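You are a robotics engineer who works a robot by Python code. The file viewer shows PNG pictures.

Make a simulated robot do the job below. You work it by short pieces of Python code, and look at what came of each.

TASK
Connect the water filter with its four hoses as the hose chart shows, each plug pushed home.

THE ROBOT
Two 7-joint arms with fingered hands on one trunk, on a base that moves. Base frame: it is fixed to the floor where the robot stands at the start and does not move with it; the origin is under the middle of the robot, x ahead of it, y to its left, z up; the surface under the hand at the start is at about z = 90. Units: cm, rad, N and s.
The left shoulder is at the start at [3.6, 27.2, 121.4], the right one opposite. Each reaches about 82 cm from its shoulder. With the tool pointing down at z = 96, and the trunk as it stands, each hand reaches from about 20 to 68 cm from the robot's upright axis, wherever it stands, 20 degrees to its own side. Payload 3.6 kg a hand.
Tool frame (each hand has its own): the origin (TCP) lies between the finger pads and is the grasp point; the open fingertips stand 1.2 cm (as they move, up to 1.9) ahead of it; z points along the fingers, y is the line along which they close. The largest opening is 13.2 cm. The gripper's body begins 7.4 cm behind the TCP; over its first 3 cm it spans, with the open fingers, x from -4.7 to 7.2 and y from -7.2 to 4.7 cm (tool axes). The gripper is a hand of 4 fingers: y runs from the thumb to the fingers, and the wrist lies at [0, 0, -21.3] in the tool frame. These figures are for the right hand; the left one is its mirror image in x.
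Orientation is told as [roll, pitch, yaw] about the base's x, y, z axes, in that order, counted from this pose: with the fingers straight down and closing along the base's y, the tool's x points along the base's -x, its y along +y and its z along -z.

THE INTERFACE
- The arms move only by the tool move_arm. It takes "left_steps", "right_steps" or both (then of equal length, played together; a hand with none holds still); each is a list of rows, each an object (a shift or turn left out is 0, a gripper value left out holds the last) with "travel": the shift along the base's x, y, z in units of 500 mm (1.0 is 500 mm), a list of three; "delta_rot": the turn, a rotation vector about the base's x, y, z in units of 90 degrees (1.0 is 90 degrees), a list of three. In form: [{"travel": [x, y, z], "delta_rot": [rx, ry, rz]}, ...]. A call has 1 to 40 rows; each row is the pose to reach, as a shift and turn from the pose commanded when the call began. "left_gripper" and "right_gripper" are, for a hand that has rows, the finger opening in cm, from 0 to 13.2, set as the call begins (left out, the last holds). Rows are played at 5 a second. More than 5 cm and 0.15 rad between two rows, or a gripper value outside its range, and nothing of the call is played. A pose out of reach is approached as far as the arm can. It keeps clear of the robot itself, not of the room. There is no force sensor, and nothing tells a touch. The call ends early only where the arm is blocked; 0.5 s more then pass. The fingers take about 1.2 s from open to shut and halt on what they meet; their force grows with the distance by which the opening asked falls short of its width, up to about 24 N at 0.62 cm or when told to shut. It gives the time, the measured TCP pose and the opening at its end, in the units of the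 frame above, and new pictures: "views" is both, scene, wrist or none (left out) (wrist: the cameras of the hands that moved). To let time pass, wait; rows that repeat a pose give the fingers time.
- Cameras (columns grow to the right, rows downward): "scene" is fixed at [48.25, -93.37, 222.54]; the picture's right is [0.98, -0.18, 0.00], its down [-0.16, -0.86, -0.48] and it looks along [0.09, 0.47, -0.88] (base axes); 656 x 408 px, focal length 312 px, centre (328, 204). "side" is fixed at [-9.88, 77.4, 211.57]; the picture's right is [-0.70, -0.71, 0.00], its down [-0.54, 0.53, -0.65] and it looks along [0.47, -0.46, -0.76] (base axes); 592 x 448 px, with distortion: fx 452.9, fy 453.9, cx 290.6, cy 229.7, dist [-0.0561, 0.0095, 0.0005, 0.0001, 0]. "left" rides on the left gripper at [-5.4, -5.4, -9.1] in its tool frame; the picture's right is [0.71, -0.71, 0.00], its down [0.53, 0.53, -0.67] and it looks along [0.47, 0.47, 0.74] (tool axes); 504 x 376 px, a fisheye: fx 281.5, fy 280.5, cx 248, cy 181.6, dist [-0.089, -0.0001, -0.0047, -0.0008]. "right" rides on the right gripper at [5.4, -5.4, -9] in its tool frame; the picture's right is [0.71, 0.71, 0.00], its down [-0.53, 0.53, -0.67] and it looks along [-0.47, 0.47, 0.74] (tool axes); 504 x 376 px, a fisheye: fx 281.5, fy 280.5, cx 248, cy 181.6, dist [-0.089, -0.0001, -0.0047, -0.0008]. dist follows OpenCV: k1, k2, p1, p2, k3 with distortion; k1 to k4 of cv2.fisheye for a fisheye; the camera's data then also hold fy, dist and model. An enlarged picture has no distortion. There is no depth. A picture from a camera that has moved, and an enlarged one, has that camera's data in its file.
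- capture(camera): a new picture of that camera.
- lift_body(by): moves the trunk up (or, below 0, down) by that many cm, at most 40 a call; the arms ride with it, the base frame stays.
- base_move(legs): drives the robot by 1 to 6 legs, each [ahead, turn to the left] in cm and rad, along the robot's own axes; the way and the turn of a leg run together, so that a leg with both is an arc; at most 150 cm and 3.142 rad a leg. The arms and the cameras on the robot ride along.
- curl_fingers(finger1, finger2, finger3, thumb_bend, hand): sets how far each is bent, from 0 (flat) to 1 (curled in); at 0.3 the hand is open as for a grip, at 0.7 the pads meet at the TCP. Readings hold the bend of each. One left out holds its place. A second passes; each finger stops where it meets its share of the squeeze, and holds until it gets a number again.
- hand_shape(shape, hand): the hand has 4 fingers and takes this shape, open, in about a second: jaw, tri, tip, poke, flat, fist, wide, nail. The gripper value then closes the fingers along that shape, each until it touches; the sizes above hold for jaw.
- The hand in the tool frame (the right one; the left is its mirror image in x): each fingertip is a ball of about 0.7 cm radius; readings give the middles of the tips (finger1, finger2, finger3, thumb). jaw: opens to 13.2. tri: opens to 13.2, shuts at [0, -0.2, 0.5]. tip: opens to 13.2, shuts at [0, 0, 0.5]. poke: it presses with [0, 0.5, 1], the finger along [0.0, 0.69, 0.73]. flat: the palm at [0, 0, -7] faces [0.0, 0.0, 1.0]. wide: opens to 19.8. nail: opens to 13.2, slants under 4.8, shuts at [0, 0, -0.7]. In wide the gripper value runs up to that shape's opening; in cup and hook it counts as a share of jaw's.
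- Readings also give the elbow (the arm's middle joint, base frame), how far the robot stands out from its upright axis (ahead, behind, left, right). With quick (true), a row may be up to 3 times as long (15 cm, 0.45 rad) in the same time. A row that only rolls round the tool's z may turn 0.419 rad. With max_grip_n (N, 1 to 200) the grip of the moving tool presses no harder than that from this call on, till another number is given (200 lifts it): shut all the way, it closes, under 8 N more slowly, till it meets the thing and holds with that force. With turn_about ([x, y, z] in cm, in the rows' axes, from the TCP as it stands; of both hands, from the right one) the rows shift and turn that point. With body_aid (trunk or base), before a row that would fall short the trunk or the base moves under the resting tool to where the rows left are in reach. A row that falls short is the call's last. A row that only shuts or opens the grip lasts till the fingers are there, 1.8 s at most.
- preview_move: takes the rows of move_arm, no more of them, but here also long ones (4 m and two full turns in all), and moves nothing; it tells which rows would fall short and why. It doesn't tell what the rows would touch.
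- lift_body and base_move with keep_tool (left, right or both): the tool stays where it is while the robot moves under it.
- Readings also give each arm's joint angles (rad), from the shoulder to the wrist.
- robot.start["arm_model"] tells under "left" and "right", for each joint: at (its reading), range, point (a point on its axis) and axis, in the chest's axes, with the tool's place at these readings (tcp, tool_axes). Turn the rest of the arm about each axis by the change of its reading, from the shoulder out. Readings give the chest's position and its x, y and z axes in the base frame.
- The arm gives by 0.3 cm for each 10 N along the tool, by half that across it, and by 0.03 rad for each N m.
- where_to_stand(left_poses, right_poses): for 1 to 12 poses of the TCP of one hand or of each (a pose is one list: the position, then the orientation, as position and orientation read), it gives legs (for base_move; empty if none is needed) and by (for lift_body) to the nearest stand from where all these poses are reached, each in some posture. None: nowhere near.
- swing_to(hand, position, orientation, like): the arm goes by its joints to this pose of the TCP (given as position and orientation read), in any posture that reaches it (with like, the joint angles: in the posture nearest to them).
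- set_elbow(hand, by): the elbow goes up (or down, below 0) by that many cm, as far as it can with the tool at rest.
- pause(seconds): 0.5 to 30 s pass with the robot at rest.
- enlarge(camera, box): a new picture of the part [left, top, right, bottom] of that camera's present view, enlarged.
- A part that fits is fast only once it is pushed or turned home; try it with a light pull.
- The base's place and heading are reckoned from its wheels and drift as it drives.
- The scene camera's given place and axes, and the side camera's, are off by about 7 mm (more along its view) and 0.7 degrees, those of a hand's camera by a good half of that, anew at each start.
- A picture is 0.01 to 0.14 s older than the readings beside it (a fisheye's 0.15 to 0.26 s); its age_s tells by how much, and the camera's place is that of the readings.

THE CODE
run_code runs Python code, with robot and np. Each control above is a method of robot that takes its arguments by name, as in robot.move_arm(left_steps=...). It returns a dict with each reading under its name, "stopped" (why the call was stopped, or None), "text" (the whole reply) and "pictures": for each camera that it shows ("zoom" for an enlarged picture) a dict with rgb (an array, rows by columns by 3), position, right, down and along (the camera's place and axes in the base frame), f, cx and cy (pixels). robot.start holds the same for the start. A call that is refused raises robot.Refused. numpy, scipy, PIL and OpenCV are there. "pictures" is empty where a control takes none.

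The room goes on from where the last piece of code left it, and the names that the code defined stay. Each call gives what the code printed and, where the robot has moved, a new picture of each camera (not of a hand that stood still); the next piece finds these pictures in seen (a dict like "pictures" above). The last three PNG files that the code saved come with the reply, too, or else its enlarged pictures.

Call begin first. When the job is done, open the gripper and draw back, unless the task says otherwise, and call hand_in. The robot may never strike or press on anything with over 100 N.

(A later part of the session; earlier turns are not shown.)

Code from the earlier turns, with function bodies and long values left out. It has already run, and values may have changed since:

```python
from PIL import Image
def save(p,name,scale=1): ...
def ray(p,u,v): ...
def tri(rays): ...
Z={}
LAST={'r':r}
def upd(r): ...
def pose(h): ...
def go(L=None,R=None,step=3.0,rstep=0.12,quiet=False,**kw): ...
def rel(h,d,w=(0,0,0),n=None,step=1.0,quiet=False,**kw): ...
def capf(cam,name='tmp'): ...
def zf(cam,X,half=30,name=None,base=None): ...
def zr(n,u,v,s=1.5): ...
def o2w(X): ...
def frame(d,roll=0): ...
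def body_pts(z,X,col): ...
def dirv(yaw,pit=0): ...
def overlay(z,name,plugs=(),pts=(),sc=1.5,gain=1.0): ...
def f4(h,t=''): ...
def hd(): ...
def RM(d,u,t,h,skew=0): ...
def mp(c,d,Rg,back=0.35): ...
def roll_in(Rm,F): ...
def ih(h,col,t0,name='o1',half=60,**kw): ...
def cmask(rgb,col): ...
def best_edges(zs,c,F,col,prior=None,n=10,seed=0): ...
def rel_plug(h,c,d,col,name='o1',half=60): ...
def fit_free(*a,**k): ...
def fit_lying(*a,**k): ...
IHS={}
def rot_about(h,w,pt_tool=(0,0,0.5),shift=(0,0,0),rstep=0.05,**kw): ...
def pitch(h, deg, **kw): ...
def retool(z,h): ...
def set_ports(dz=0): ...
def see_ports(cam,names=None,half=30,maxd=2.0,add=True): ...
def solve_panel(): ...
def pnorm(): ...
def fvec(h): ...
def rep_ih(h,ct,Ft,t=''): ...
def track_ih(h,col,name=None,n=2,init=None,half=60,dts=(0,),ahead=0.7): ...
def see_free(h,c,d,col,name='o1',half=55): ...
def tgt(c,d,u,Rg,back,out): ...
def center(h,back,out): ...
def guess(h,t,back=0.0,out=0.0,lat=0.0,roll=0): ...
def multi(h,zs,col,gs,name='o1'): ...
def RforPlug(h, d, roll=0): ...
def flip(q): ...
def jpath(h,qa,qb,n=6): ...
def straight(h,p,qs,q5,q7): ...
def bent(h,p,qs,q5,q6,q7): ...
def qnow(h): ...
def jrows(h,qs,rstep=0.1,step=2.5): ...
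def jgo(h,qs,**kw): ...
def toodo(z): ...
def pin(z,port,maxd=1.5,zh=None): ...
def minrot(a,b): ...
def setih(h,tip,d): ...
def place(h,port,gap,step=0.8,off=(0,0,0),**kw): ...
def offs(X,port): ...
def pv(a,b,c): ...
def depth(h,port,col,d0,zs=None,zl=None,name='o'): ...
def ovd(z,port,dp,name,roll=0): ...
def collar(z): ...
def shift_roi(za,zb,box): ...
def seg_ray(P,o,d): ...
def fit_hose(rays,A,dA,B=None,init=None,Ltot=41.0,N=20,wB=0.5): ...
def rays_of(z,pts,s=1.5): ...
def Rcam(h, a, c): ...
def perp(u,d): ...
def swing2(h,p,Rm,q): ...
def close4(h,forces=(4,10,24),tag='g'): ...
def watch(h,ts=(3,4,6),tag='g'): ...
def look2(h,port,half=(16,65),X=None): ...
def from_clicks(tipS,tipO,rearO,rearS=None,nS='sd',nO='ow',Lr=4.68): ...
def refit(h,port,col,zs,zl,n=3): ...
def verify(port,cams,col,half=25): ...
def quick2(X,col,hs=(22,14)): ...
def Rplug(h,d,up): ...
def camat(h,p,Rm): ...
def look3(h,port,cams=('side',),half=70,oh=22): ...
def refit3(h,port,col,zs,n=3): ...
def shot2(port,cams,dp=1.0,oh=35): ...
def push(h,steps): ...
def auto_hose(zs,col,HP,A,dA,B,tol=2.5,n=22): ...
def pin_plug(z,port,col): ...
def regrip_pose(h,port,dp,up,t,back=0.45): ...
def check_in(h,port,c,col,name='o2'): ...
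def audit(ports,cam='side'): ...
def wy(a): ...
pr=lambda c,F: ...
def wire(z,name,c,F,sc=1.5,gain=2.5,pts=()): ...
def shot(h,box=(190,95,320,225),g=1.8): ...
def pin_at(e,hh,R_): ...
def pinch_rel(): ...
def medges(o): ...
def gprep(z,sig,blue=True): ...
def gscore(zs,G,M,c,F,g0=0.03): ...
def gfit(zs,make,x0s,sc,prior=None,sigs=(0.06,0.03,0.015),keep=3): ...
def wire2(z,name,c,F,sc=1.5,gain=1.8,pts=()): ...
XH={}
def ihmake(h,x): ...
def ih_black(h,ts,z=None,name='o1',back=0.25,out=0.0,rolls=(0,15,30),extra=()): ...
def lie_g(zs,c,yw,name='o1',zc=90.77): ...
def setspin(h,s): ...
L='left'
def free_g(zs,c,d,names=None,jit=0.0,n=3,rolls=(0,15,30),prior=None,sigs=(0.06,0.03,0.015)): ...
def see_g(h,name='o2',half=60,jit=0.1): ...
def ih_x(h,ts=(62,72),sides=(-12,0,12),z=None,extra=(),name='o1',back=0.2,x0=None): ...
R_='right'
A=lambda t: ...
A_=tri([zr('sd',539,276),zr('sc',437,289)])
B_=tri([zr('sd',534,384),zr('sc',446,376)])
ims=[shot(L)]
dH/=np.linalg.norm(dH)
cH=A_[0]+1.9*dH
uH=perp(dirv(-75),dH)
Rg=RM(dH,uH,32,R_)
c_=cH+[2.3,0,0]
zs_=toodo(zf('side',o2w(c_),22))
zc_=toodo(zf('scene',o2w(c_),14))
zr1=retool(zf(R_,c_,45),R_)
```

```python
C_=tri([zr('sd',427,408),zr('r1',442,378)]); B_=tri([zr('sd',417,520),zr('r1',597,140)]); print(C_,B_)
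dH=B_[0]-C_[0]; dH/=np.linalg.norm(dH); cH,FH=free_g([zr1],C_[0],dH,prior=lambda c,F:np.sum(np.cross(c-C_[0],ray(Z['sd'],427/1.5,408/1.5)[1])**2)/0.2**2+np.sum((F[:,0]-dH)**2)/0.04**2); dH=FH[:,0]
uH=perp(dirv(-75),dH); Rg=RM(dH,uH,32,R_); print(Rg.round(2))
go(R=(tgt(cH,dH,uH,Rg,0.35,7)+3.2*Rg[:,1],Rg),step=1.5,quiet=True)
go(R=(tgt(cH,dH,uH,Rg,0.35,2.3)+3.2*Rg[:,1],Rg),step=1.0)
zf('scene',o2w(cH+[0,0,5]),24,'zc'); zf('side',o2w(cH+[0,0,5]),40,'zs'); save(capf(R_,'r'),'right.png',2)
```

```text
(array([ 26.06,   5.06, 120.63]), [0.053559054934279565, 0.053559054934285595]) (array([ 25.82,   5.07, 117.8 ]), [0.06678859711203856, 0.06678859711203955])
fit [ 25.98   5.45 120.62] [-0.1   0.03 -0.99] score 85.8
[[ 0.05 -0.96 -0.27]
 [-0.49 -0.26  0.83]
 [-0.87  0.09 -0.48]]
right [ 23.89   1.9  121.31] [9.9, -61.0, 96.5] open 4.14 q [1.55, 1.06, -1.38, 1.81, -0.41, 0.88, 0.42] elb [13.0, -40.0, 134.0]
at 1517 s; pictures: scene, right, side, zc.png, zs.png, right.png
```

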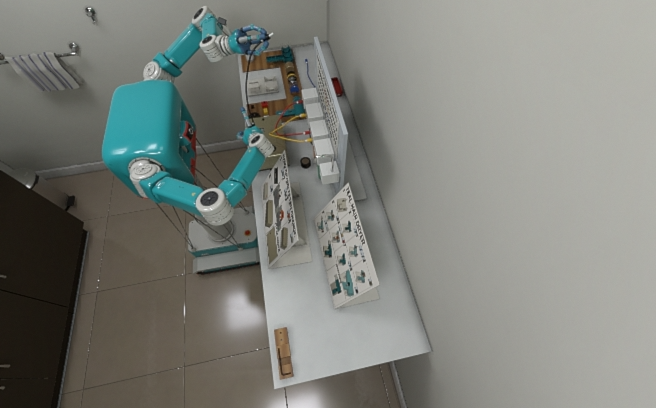

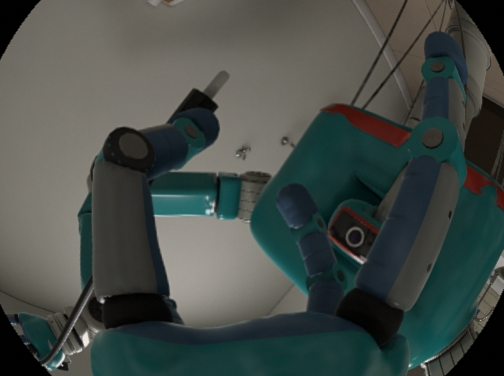

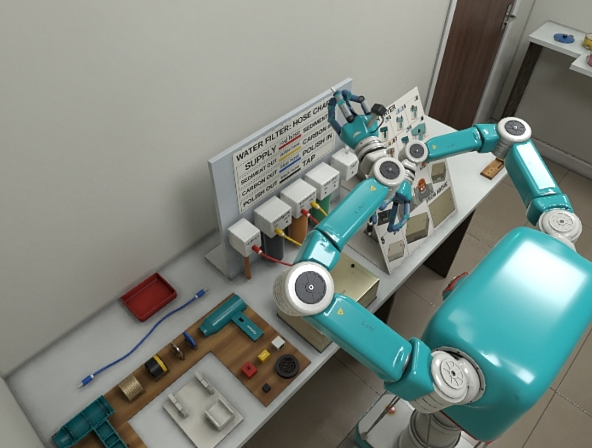

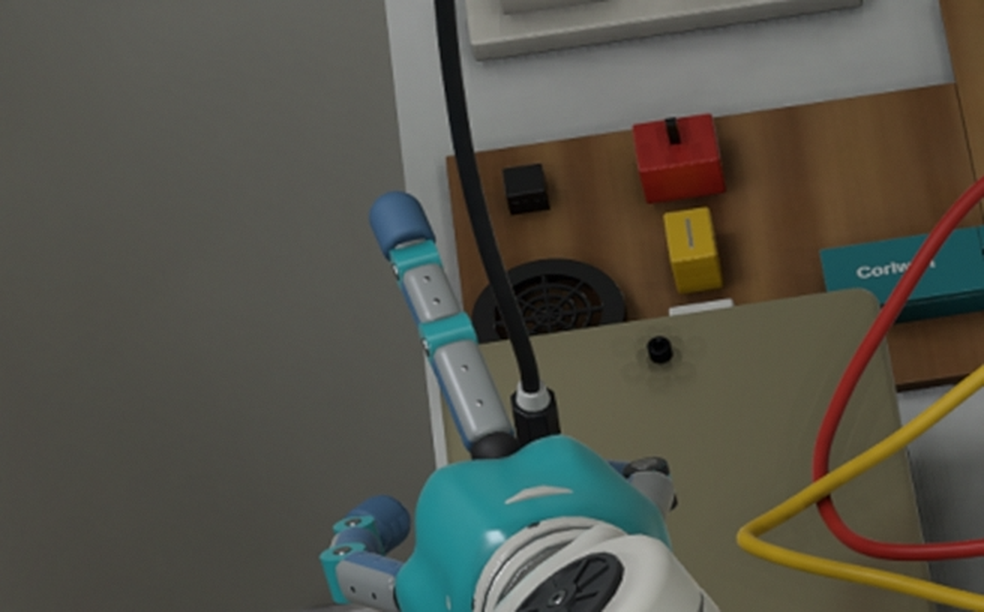

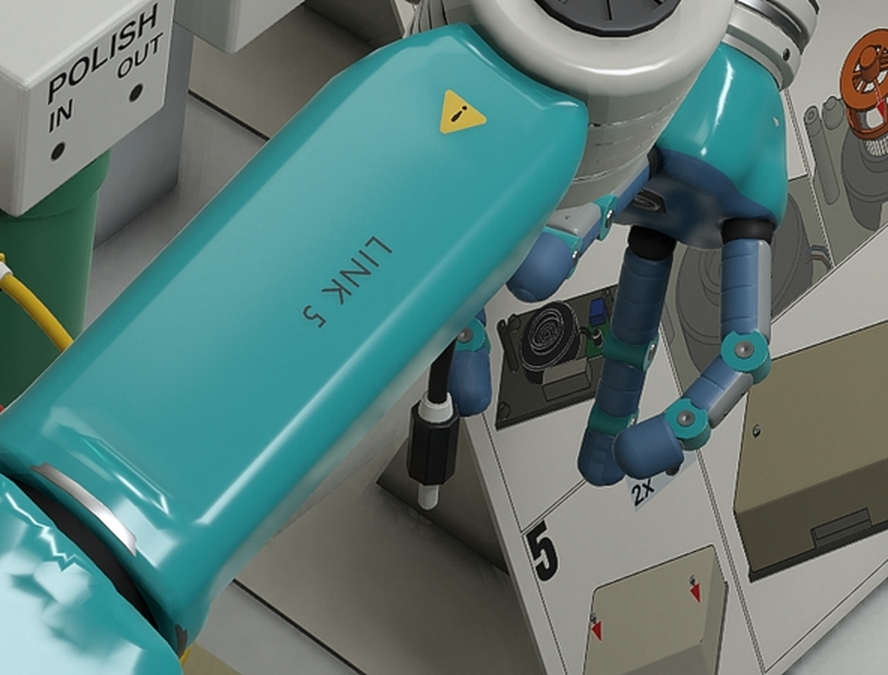

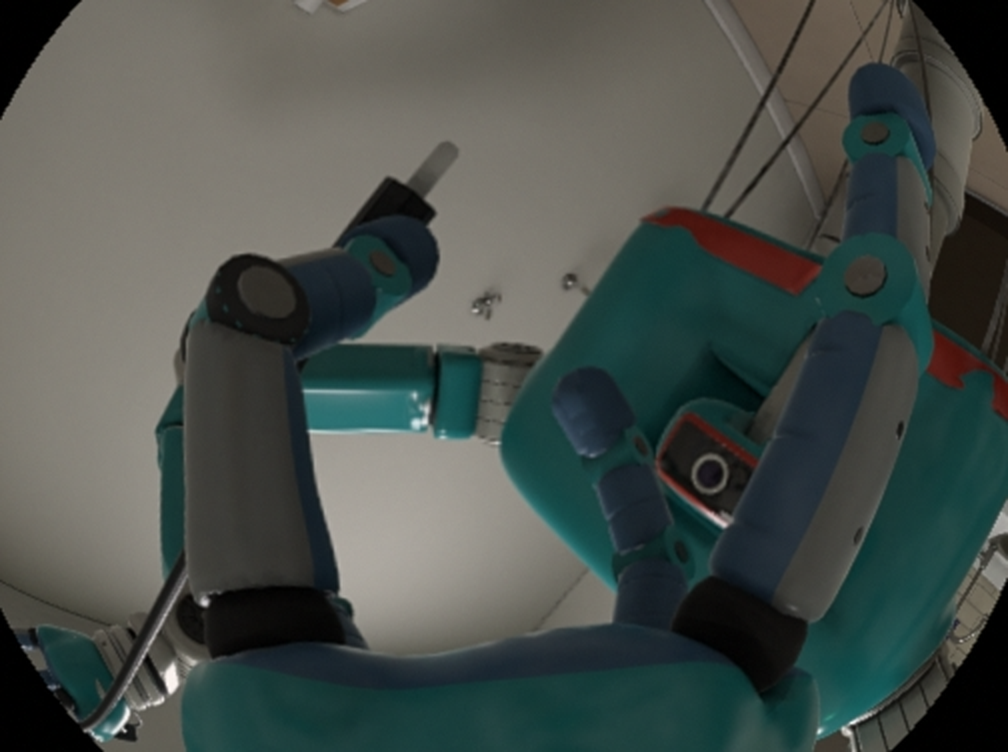

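```python
go(R=(tgt(cH,dH,uH,Rg,0.35,2.0)+1.3*Rg[:,1],Rg),step=0.5,quiet=True,right_gripper=5.5)
za=retool(zf(R_,cH,55),R_)
go(R=(tgt(cH,dH,uH,Rg,0.35,0.05)+1.3*Rg[:,1],Rg),step=0.5)
upd(robot.pause(seconds=2))
p,Rm=pose(R_); IHS[R_]=(Rm.T@(cH-p),Rm.T@FH); rep_ih(R_,*IHS[R_])
c_,F_=see_g(R_,'o1',jit=0.25); zf('scene',o2w(cH+[0,0,5]),24,'zc'); zf('side',o2w(cH),20,'zs'); f4(L)
```

```text
right [ 24.96   4.69 121.4 ] [9.8, -60.6, 96.4] open 5.42 q [1.58, 0.97, -1.39, 1.74, -0.43, 0.86, 0.45] elb [14.0, -37.0, 134.0]
right  tilt 32.0 side 0.2 | back 0.44 out 0.05 lat -1.24 | roll 37 tip [ 2.82 -1.23  2.32]
fit [ 26.03   5.56 120.74] [-0.1   0.04 -0.99] score 40.4
right  tilt 32.4 side -0.0 | back 0.34 out 0.14 lat -1.31 | roll 39 tip [ 2.66 -1.31  2.36]
 open 0.85 [0.68, 0.64, 0.63, 0.69] [[-1.05, 0.01, 0.49], [0.02, 1.58, 0.52], [1.75, -0.05, 0.6], [-0.05, -0.9, 0.67]]
at 1521 s; pictures: scene, right, side, o1.png, zc.png, zs.png
```

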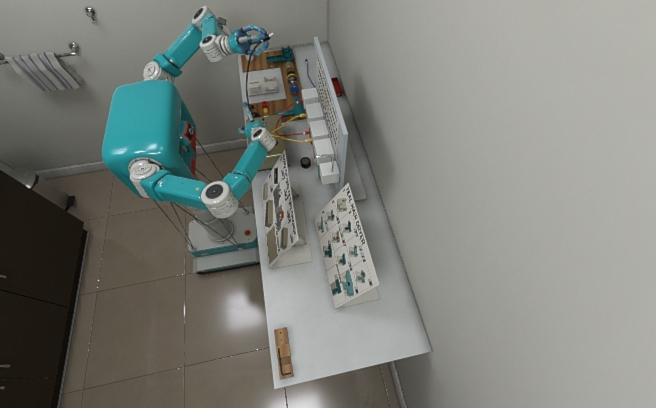

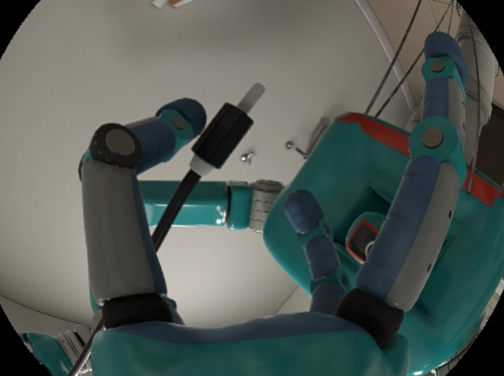

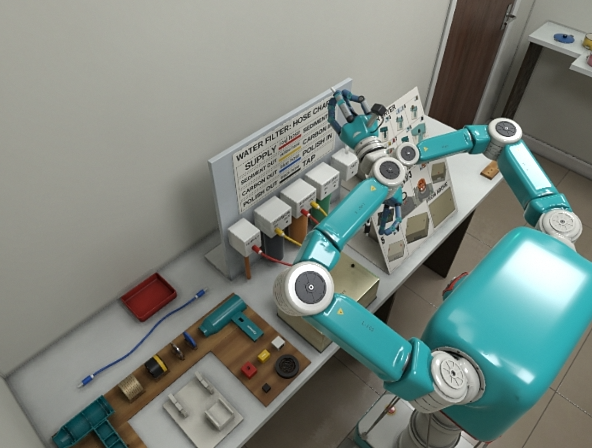

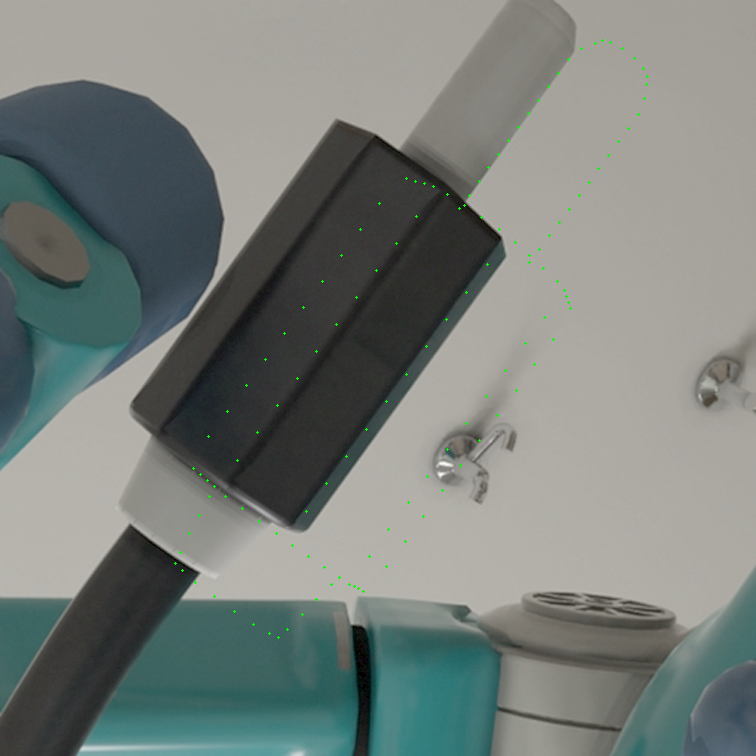

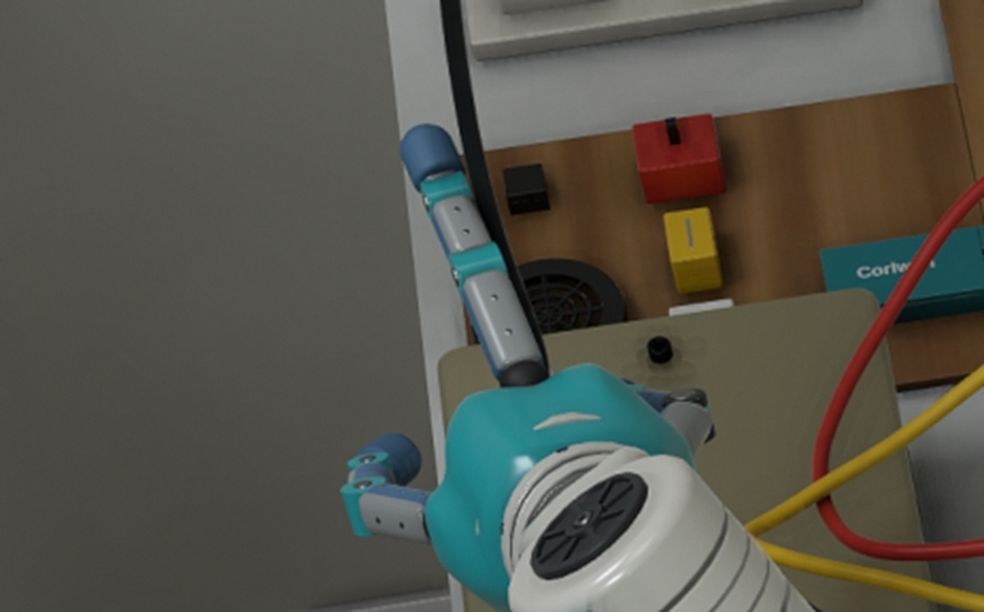

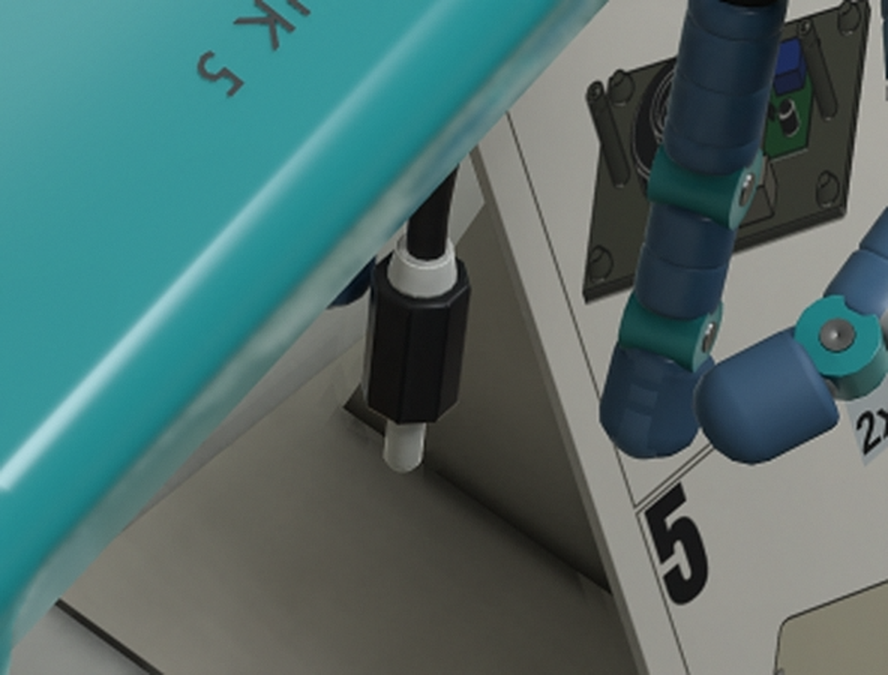

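```python
def recenter(z,c):
    pts,s=body_pts(z,c,'black'); o,d=ray(z,*pts.mean(0)); return o+d*np.linalg.norm(c-o)
def see_g(h,name='o1',half=62,jit=0.12,rc=True):
    p,Rm=pose(h); c=p+Rm@IHS[h][0]; z=retool(zf(h,c+0.4*(Rm@IHS[h][1])[:,0],half),h); Z['sg']=z
    if rc: c=recenter(z,c)
    c,F=free_g([z],c,Rm@IHS[h][1],names=[name],jit=jit); IHS[h]=(Rm.T@(c-p),Rm.T@F); rep_ih(h,*IHS[h]); return c,F
IHS[R_]=guess(R_,32,0.35,0.1,-1.9)
c_,F_=see_g(R_); c_,F_=see_g(R_,rc=False)
```

```text
fit [ 26.36   6.13 120.67] [-0.1   0.05 -0.99] score 106.8
right  tilt 33.1 side -0.2 | back 0.41 out 0.60 lat -1.78 | roll 34 tip [ 2.45 -1.79  2.81]
fit [ 26.3    6.22 120.65] [-0.09  0.04 -0.99] score 106.3
right  tilt 32.6 side -0.2 | back 0.42 out 0.71 lat -1.75 | roll 36 tip [ 2.42 -1.76  2.89]
at 1521 s; pictures: o1.png
```

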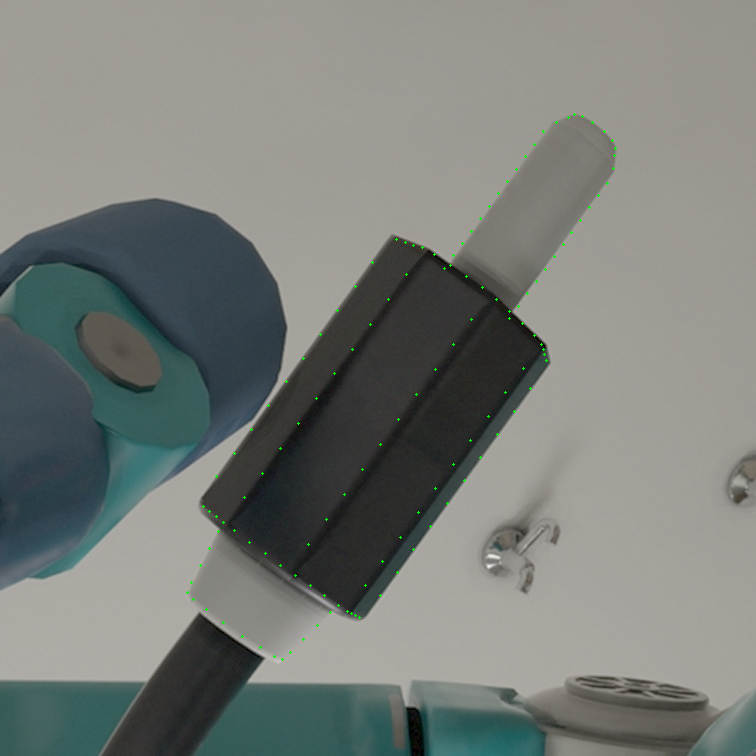

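```python
Rm=pose(R_)[1]
rel(R_,0.9*Rm[:,1],step=0.3,quiet=True,right_gripper=7.0); upd(robot.pause(seconds=5))
p,Rm=pose(R_); IHS[R_]=(Rm.T@(cH-p),Rm.T@FH); c1,F1=see_g(R_); z1=Z['sg']
zs1=toodo(zf('side',o2w(cH),12)); wire2(zs1,'o2',c1,F1); Z['s1']=zs1
zc1=toodo(zf('scene',o2w(cH+[0,0,5]),24,'zc'))
```

```text
fit [ 25.92   5.51 120.76] [-0.11  0.04 -0.99] score 109.4
right  tilt 32.5 side 0.6 | back 0.28 out 0.02 lat -2.09 | roll 35 tip [ 2.7  -2.06  2.25]
at 1527 s; pictures: scene, right, side, o1.png, o2.png, zc.png
```

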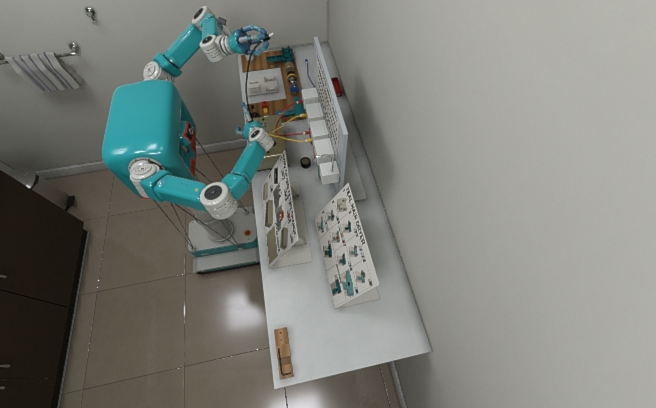

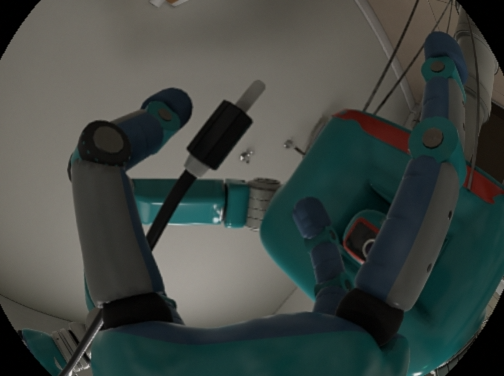

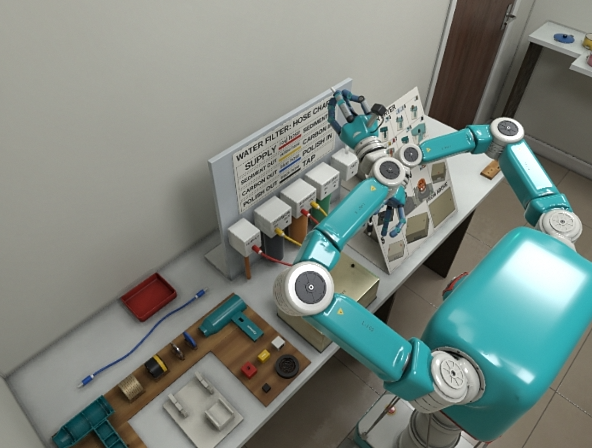

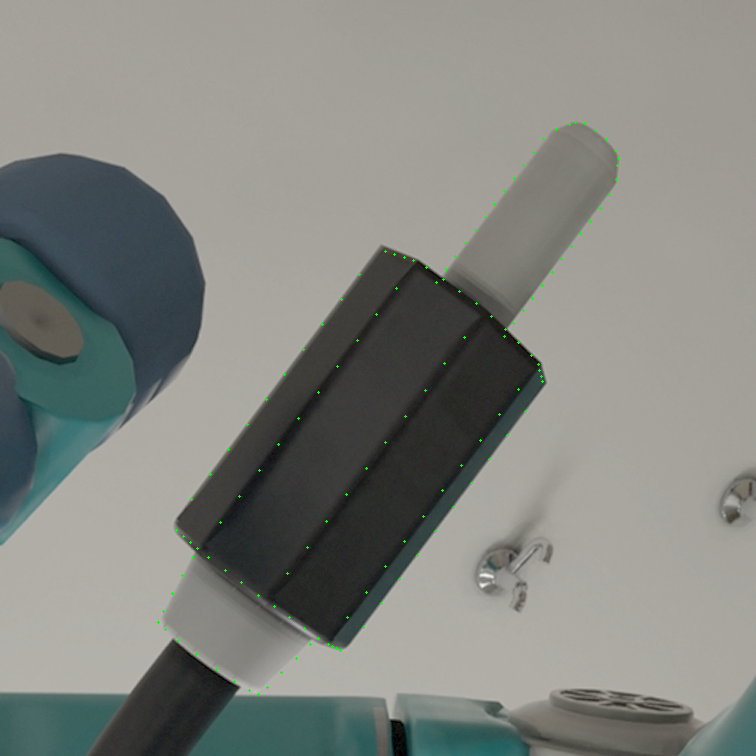

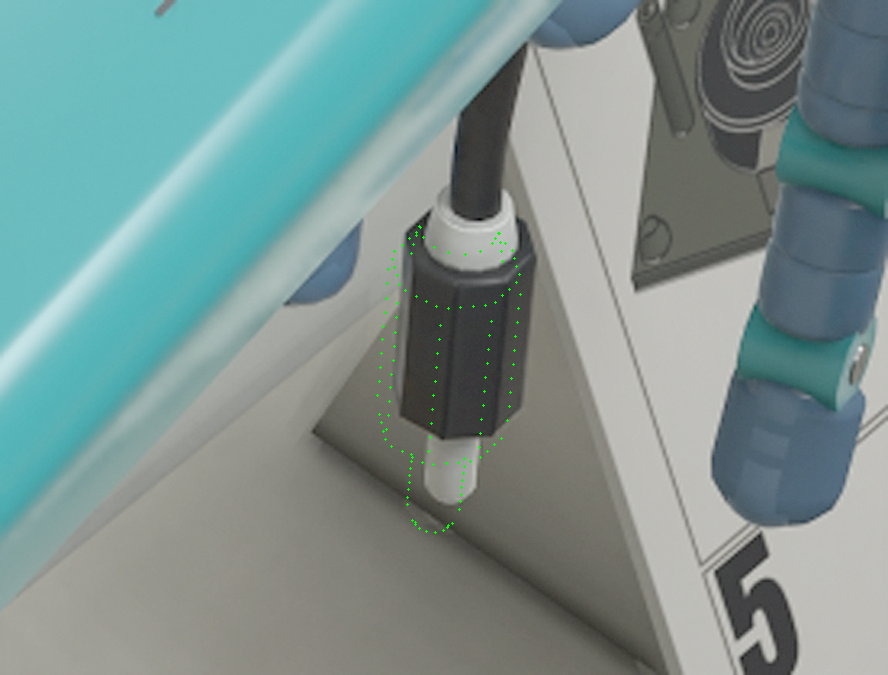

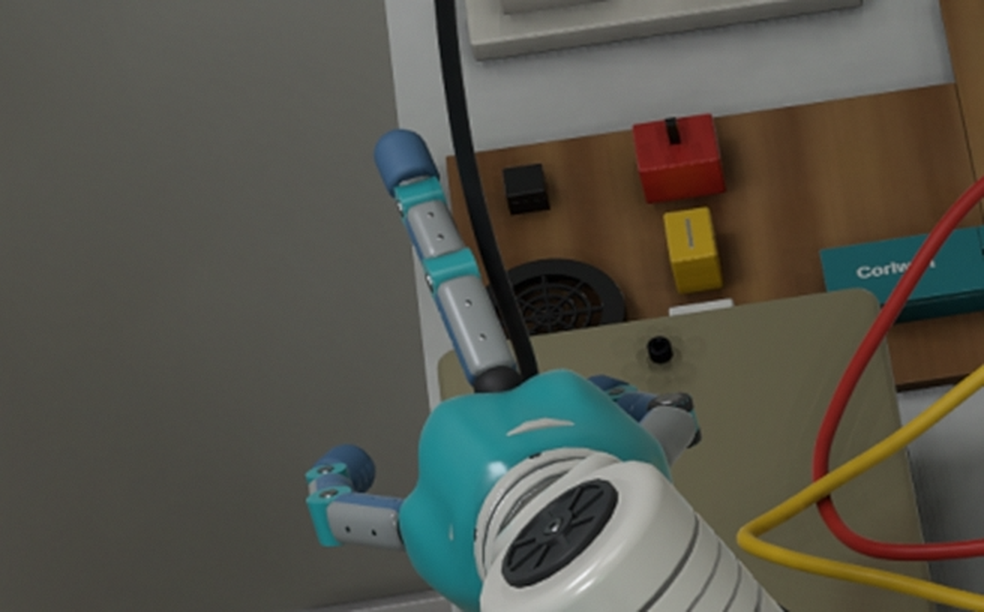

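```python
rel(R_,-0.3*Rm[:,1]+0.08*F1[:,0]*-1,n=1,quiet=True)
for o in (5.0,3.6,2.3):
    rel(R_,(0,0,0),n=4,quiet=True,right_gripper=o); f4(R_)
upd(robot.pause(seconds=1.5))
ty=LAST['r']['right_fingertips'][3][1]
IHS[R_]=ihmake(R_,(32,0.35,0.05,ty+1.48,8,35)); c1,F1=see_g(R_,rc=False,jit=0.15)
```

```text
open 4.91 [0.04, 0.55, 0.11, 0.55] [[9.52, -0.04, -0.95], [-0.01, 3.09, 0.53], [-8.98, -0.08, -0.41], [0.04, -3.2, 0.48]]
 open 3.58 [0.07, 0.59, 0.06, 0.59] [[9.43, -0.01, -0.72], [0.09, 2.42, 0.46], [-9.53, 0.04, -0.81], [0.01, -2.42, 0.41]]
 open 1.88 [0.15, 0.66, 0.14, 0.65] [[8.7, 0.08, -0.14], [0.05, 1.45, 0.44], [-8.81, 0.02, -0.19], [-0.01, -1.45, 0.51]]
fit [ 24.31   4.8  120.89] [-0.26 -0.06 -0.96] score 103.3
right  tilt 29.2 side 11.0 | back 0.42 out -0.14 lat -0.13 | roll 29 tip [2.96 0.43 1.99]
at 1534 s; pictures: scene, right, side, o1.png
```

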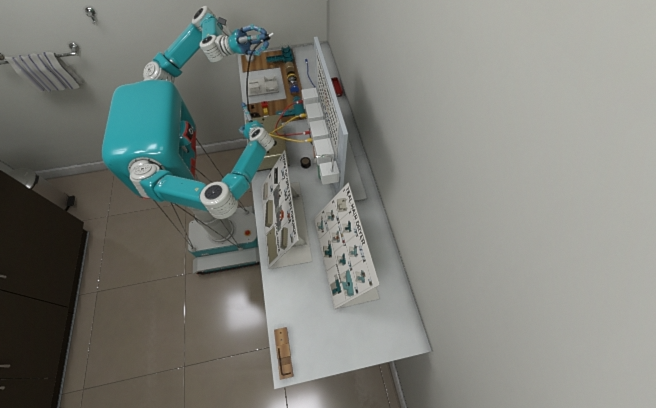

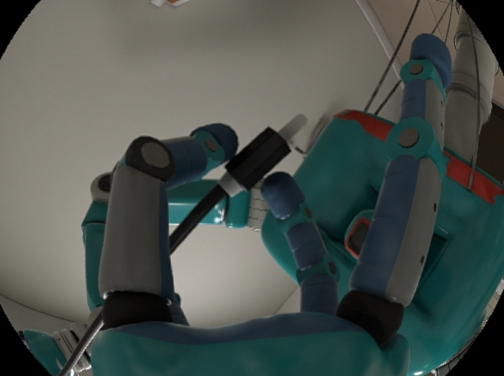

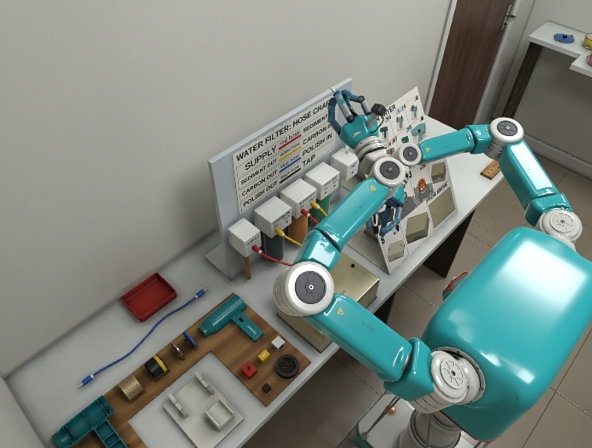

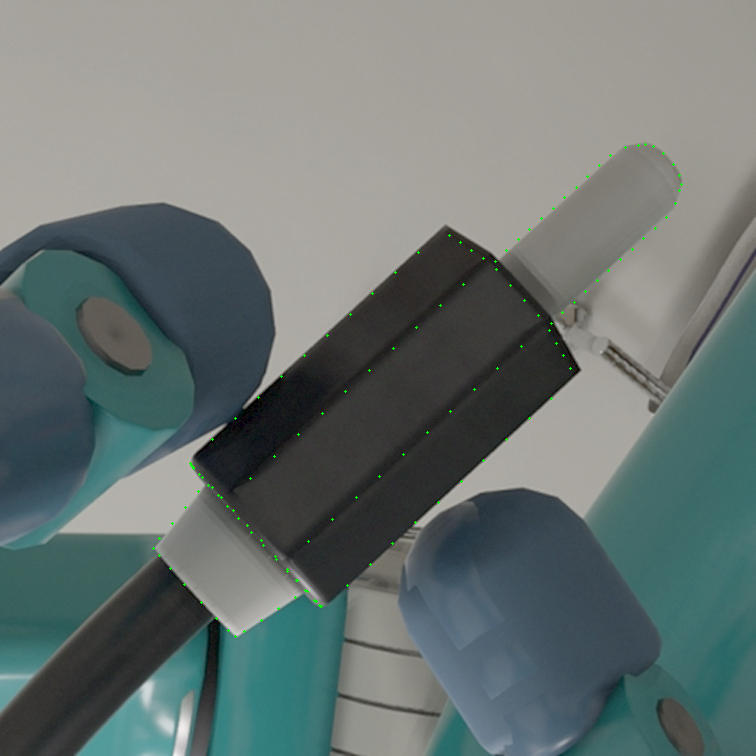

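```python
rel(R_,(0,0,0),n=5,quiet=True,right_gripper=6.0)
rel(R_,0.5*Rm[:,1]+0.22*uH,step=0.3,quiet=True); upd(robot.pause(seconds=5))
rel(R_,-0.35*Rm[:,1],n=1,quiet=True)
IHS[R_]=ihmake(R_,(32,0.35,0.2,-1.9,0,35)); c1,F1=see_g(R_,'o2')
for o in (4.8,3.6,2.3):
    rel(R_,(0,0,0),n=4,quiet=True,right_gripper=o); f4(R_)
upd(robot.pause(seconds=1.5))
ty=LAST['r']['right_fingertips'][3][1]
IHS[R_]=ihmake(R_,(30,0.4,0.05,ty+1.32,11,30)); c1,F1=see_g(R_,rc=False,jit=0.1)
```

```text
fit [ 25.83   5.65 120.71] [-0.1   0.03 -0.99] score 107.7
right  tilt 32.0 side 0.7 | back 0.36 out 0.43 lat -1.98 | roll 30 tip [ 2.57 -1.95  2.6 ]
 open 4.67 [0.08, 0.56, 0.08, 0.56] [[9.28, 0.06, -0.54], [-0.1, 3.0, 0.47], [-9.27, -0.05, -0.62], [-0.08, -2.91, 0.53]]
 open 3.61 [0.11, 0.59, 0.11, 0.59] [[8.98, -0.03, -0.44], [-0.02, 2.5, 0.44], [-8.97, 0.01, -0.45], [-0.03, -2.48, 0.53]]
 open 2.17 [0.05, 0.63, 0.05, 0.64] [[9.59, 0.01, -0.89], [-0.03, 1.78, 0.5], [-9.65, 0.05, -0.86], [0.02, -1.87, 0.61]]
fit [ 24.37   4.74 120.87] [-0.33 -0.01 -0.94] score 25.0
right  tilt 33.4 side 14.1 | back 0.28 out -0.10 lat -0.32 | roll 5 tip [2.72 0.39 2.17]
at 1548 s; pictures: scene, right, side, o2.png, o1.png
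```

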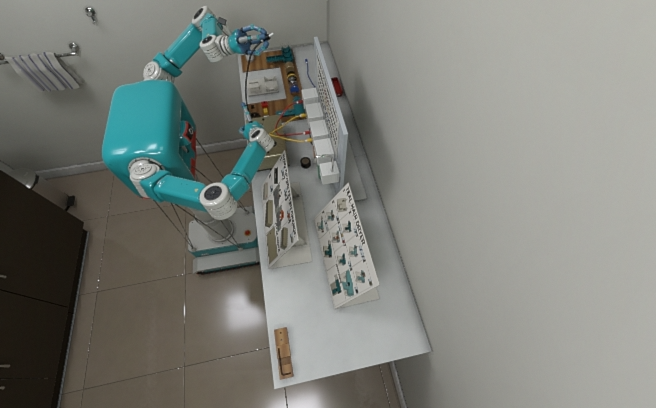

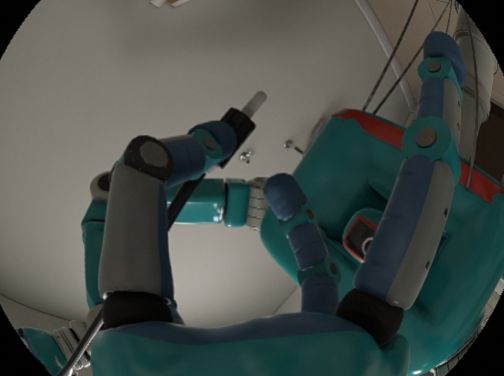

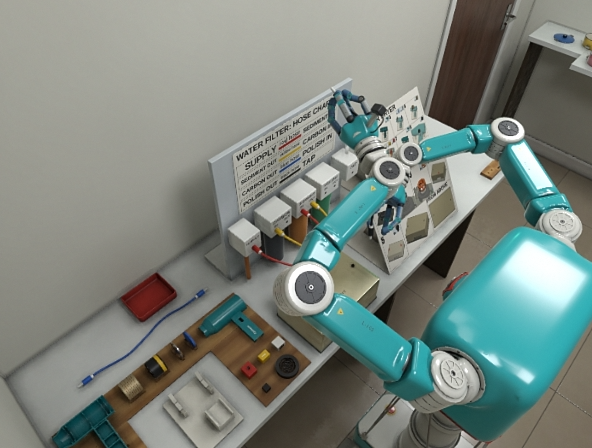

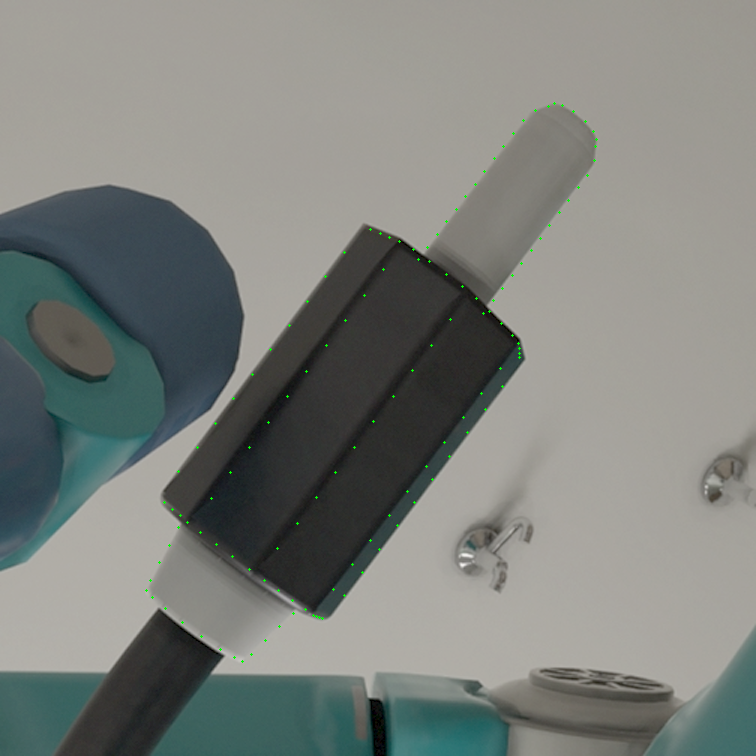

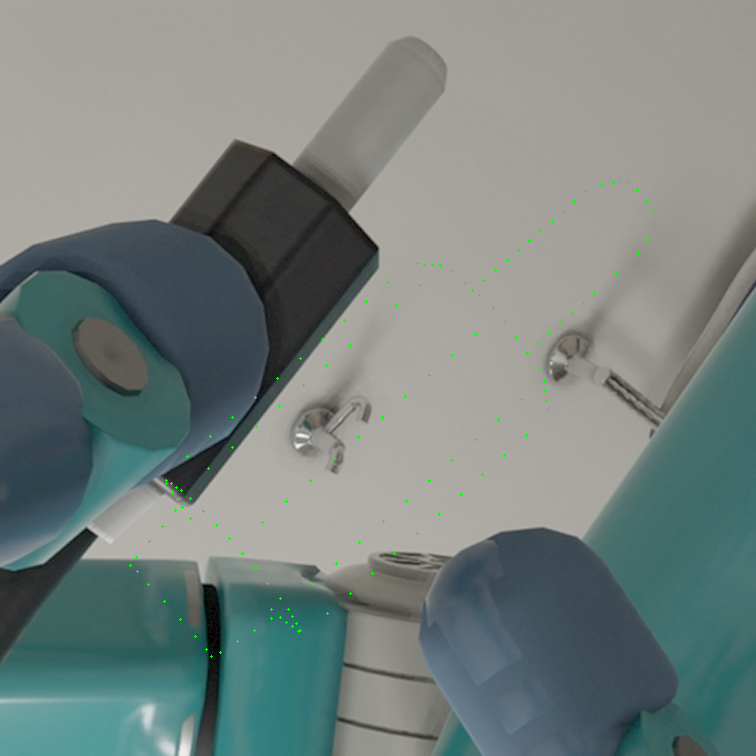

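```python
rel(R_,(0,0,0),n=4,quiet=True,right_gripper=6.0)
cH=np.array([25.88,5.57,120.73]); dH=np.array([-0.1,0.035,-0.994]); uH=perp(dirv(-75),dH)
for sk in (14,-14): print(sk,(RM(dH,uH,32,R_,sk).T@dH).round(2))
sk=14 if (RM(dH,uH,32,R_,14).T@dH)[1]>0 else -14
Rg=RM(dH,uH,32,R_,sk)
go(R=(tgt(cH,dH,uH,Rg,0.35,0.08),Rg),step=0.4,rstep=0.03)
rel(R_,(0,0,0),n=3,quiet=True,right_gripper=3.6); upd(robot.pause(seconds=7))
p,Rm=pose(R_); IHS[R_]=(Rm.T@(cH-p),Rm.T@frame(dH)); c1,F1=see_g(R_); f4(L); zf('scene',o2w(cH+[0,0,5]),24,'zc')
```

```text
14 [0.82 0.24 0.51]
-14 [ 0.82 -0.24  0.51]
right [ 26.     5.11 121.26] [-18.8, -60.2, 120.7] open 5.81 q [1.55, 1.0, -1.35, 1.82, -0.53, 0.71, 0.33] elb [14.0, -38.0, 133.0]
fit [ 25.79   5.73 120.61] [-0.08 -0.01 -1.  ] score 105.2
right  tilt 29.0 side 13.6 | back 0.42 out 0.20 lat 0.14 | roll 36 tip [2.72 0.82 2.25]
 open 0.85 [0.68, 0.64, 0.63, 0.69] [[-1.05, 0.01, 0.49], [0.02, 1.58, 0.52], [1.75, -0.05, 0.6], [-0.05, -0.9, 0.67]]
at 1560 s; pictures: scene, right, side, o1.png, zc.png
```

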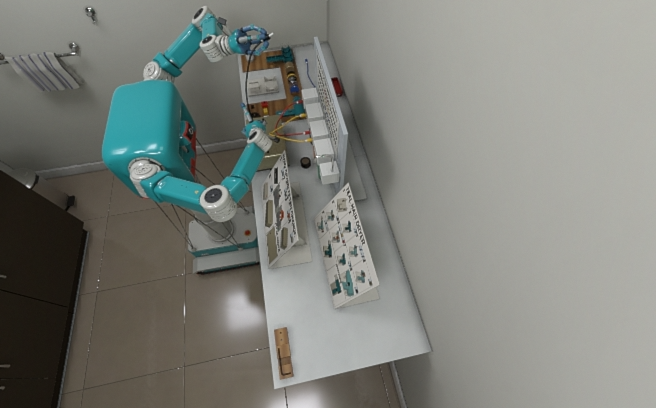

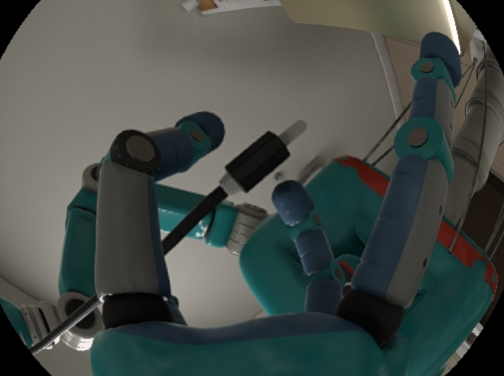

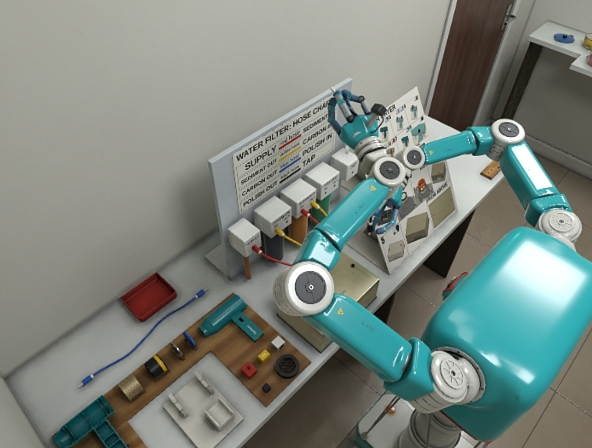

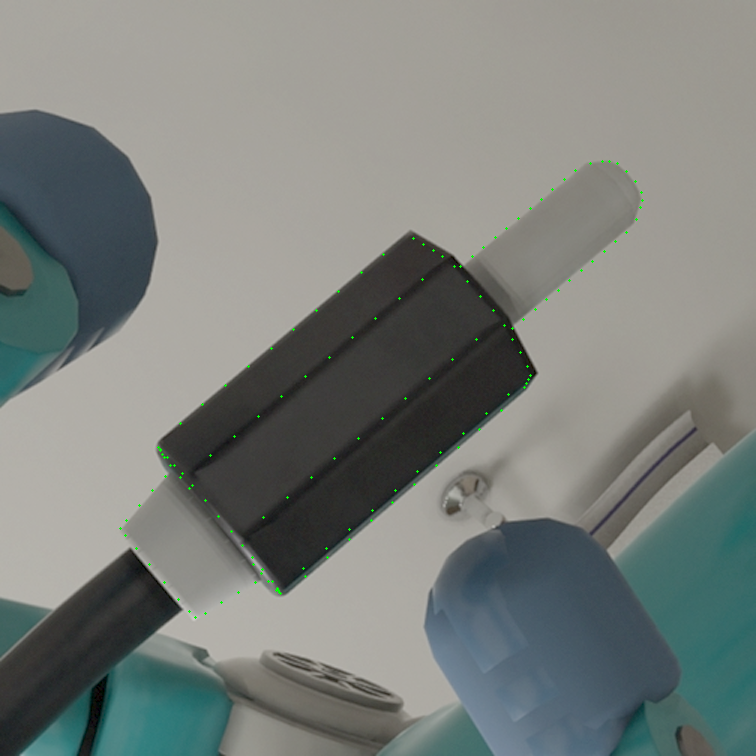

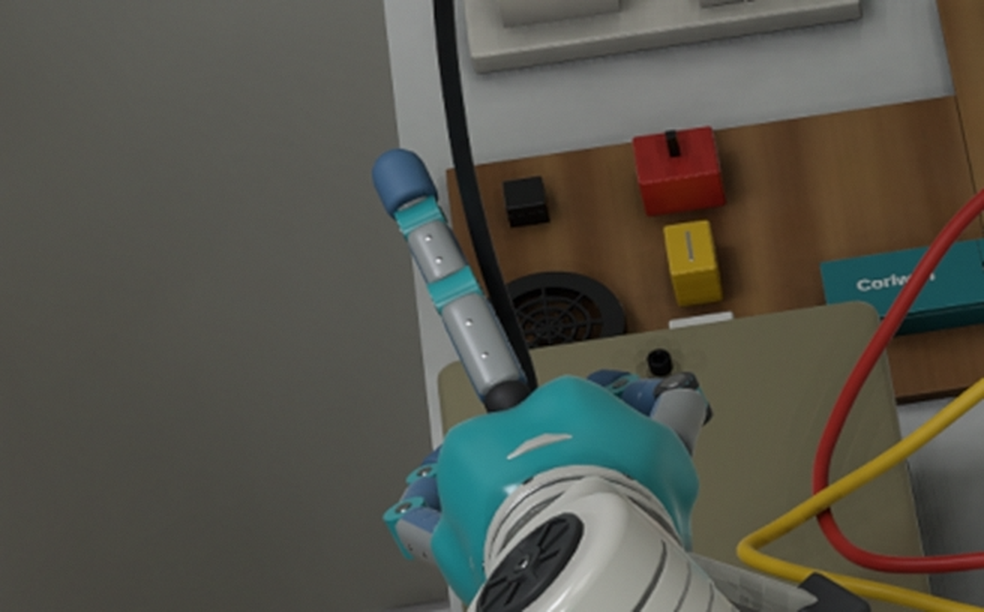

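```python
rel(R_,(0,0,0),n=3,quiet=True,right_gripper=0,max_grip_n=16); f4(R_); ims=[shot(R_)]
upd(robot.pause(seconds=2)); f4(R_); ims.append(shot(R_))
Image.fromarray(np.hstack(ims)).save('g.png')
def ih_p(h,x0,name='o1',z=None,extra=(),ts=(0,),sides=(0,)):
    p,Rm=pose(h); z=z or retool(zf(h,p+0.5*Rm[:,2]+Rm@guess(h,x0[0])[1][:,0]*0.7,62),h); Z['ih_'+h]=z
    tp=np.array(LAST['r'][h+'_fingertips']); lat0=((tp[1]+tp[3])/2)@np.cross([0,0,1.],fvec(h))
    def make(x): ct,Ft=ihmake(h,x); return p+Rm@ct,Rm@Ft
    x,s=gfit([z]+list(extra),make,[(x0[0]+dt,x0[1],x0[2],lat0+0.04,x0[4]+ds,x0[5]+r) for dt in ts for ds in sides for r in (0,15,30)],(3,.08,.08,.05,2,6),prior=lambda x:((x[3]-lat0-0.04)/0.06)**2)
    print('t=%.0f'%LAST['r']['clock'],'ih tilt %.1f back %.2f out %.2f lat %.2f side %.1f roll %.0f'%tuple(x),'score %.1f lat0 %.2f'%(s,lat0)); XH[h]=x; IHS[h]=ihmake(h,x)
    if name: wire2(z,name,*make(x))
    return x
x=ih_p(R_,(30,0.4,0.1,0,6,35),ts=(-5,0),sides=(-5,0,5))
```

```text
open 1.12 [0.23, 0.66, 0.18, 0.68] [[8.02, 0.06, 0.2], [-0.03, 1.35, 0.49], [-8.36, -0.07, 0.16], [-0.01, -0.9, 0.54]]
 open 1.12 [0.28, 0.66, 0.21, 0.68] [[7.47, -0.02, 0.39], [-0.03, 1.35, 0.49], [-8.09, -0.03, 0.2], [-0.01, -0.9, 0.54]]
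t=1564 ih tilt 31.4 back 0.31 out -0.02 lat 0.27 side 6.0 roll 58 score 97.6 lat0 0.23
at 1565 s; pictures: scene, right, side, g.png, o1.png
```

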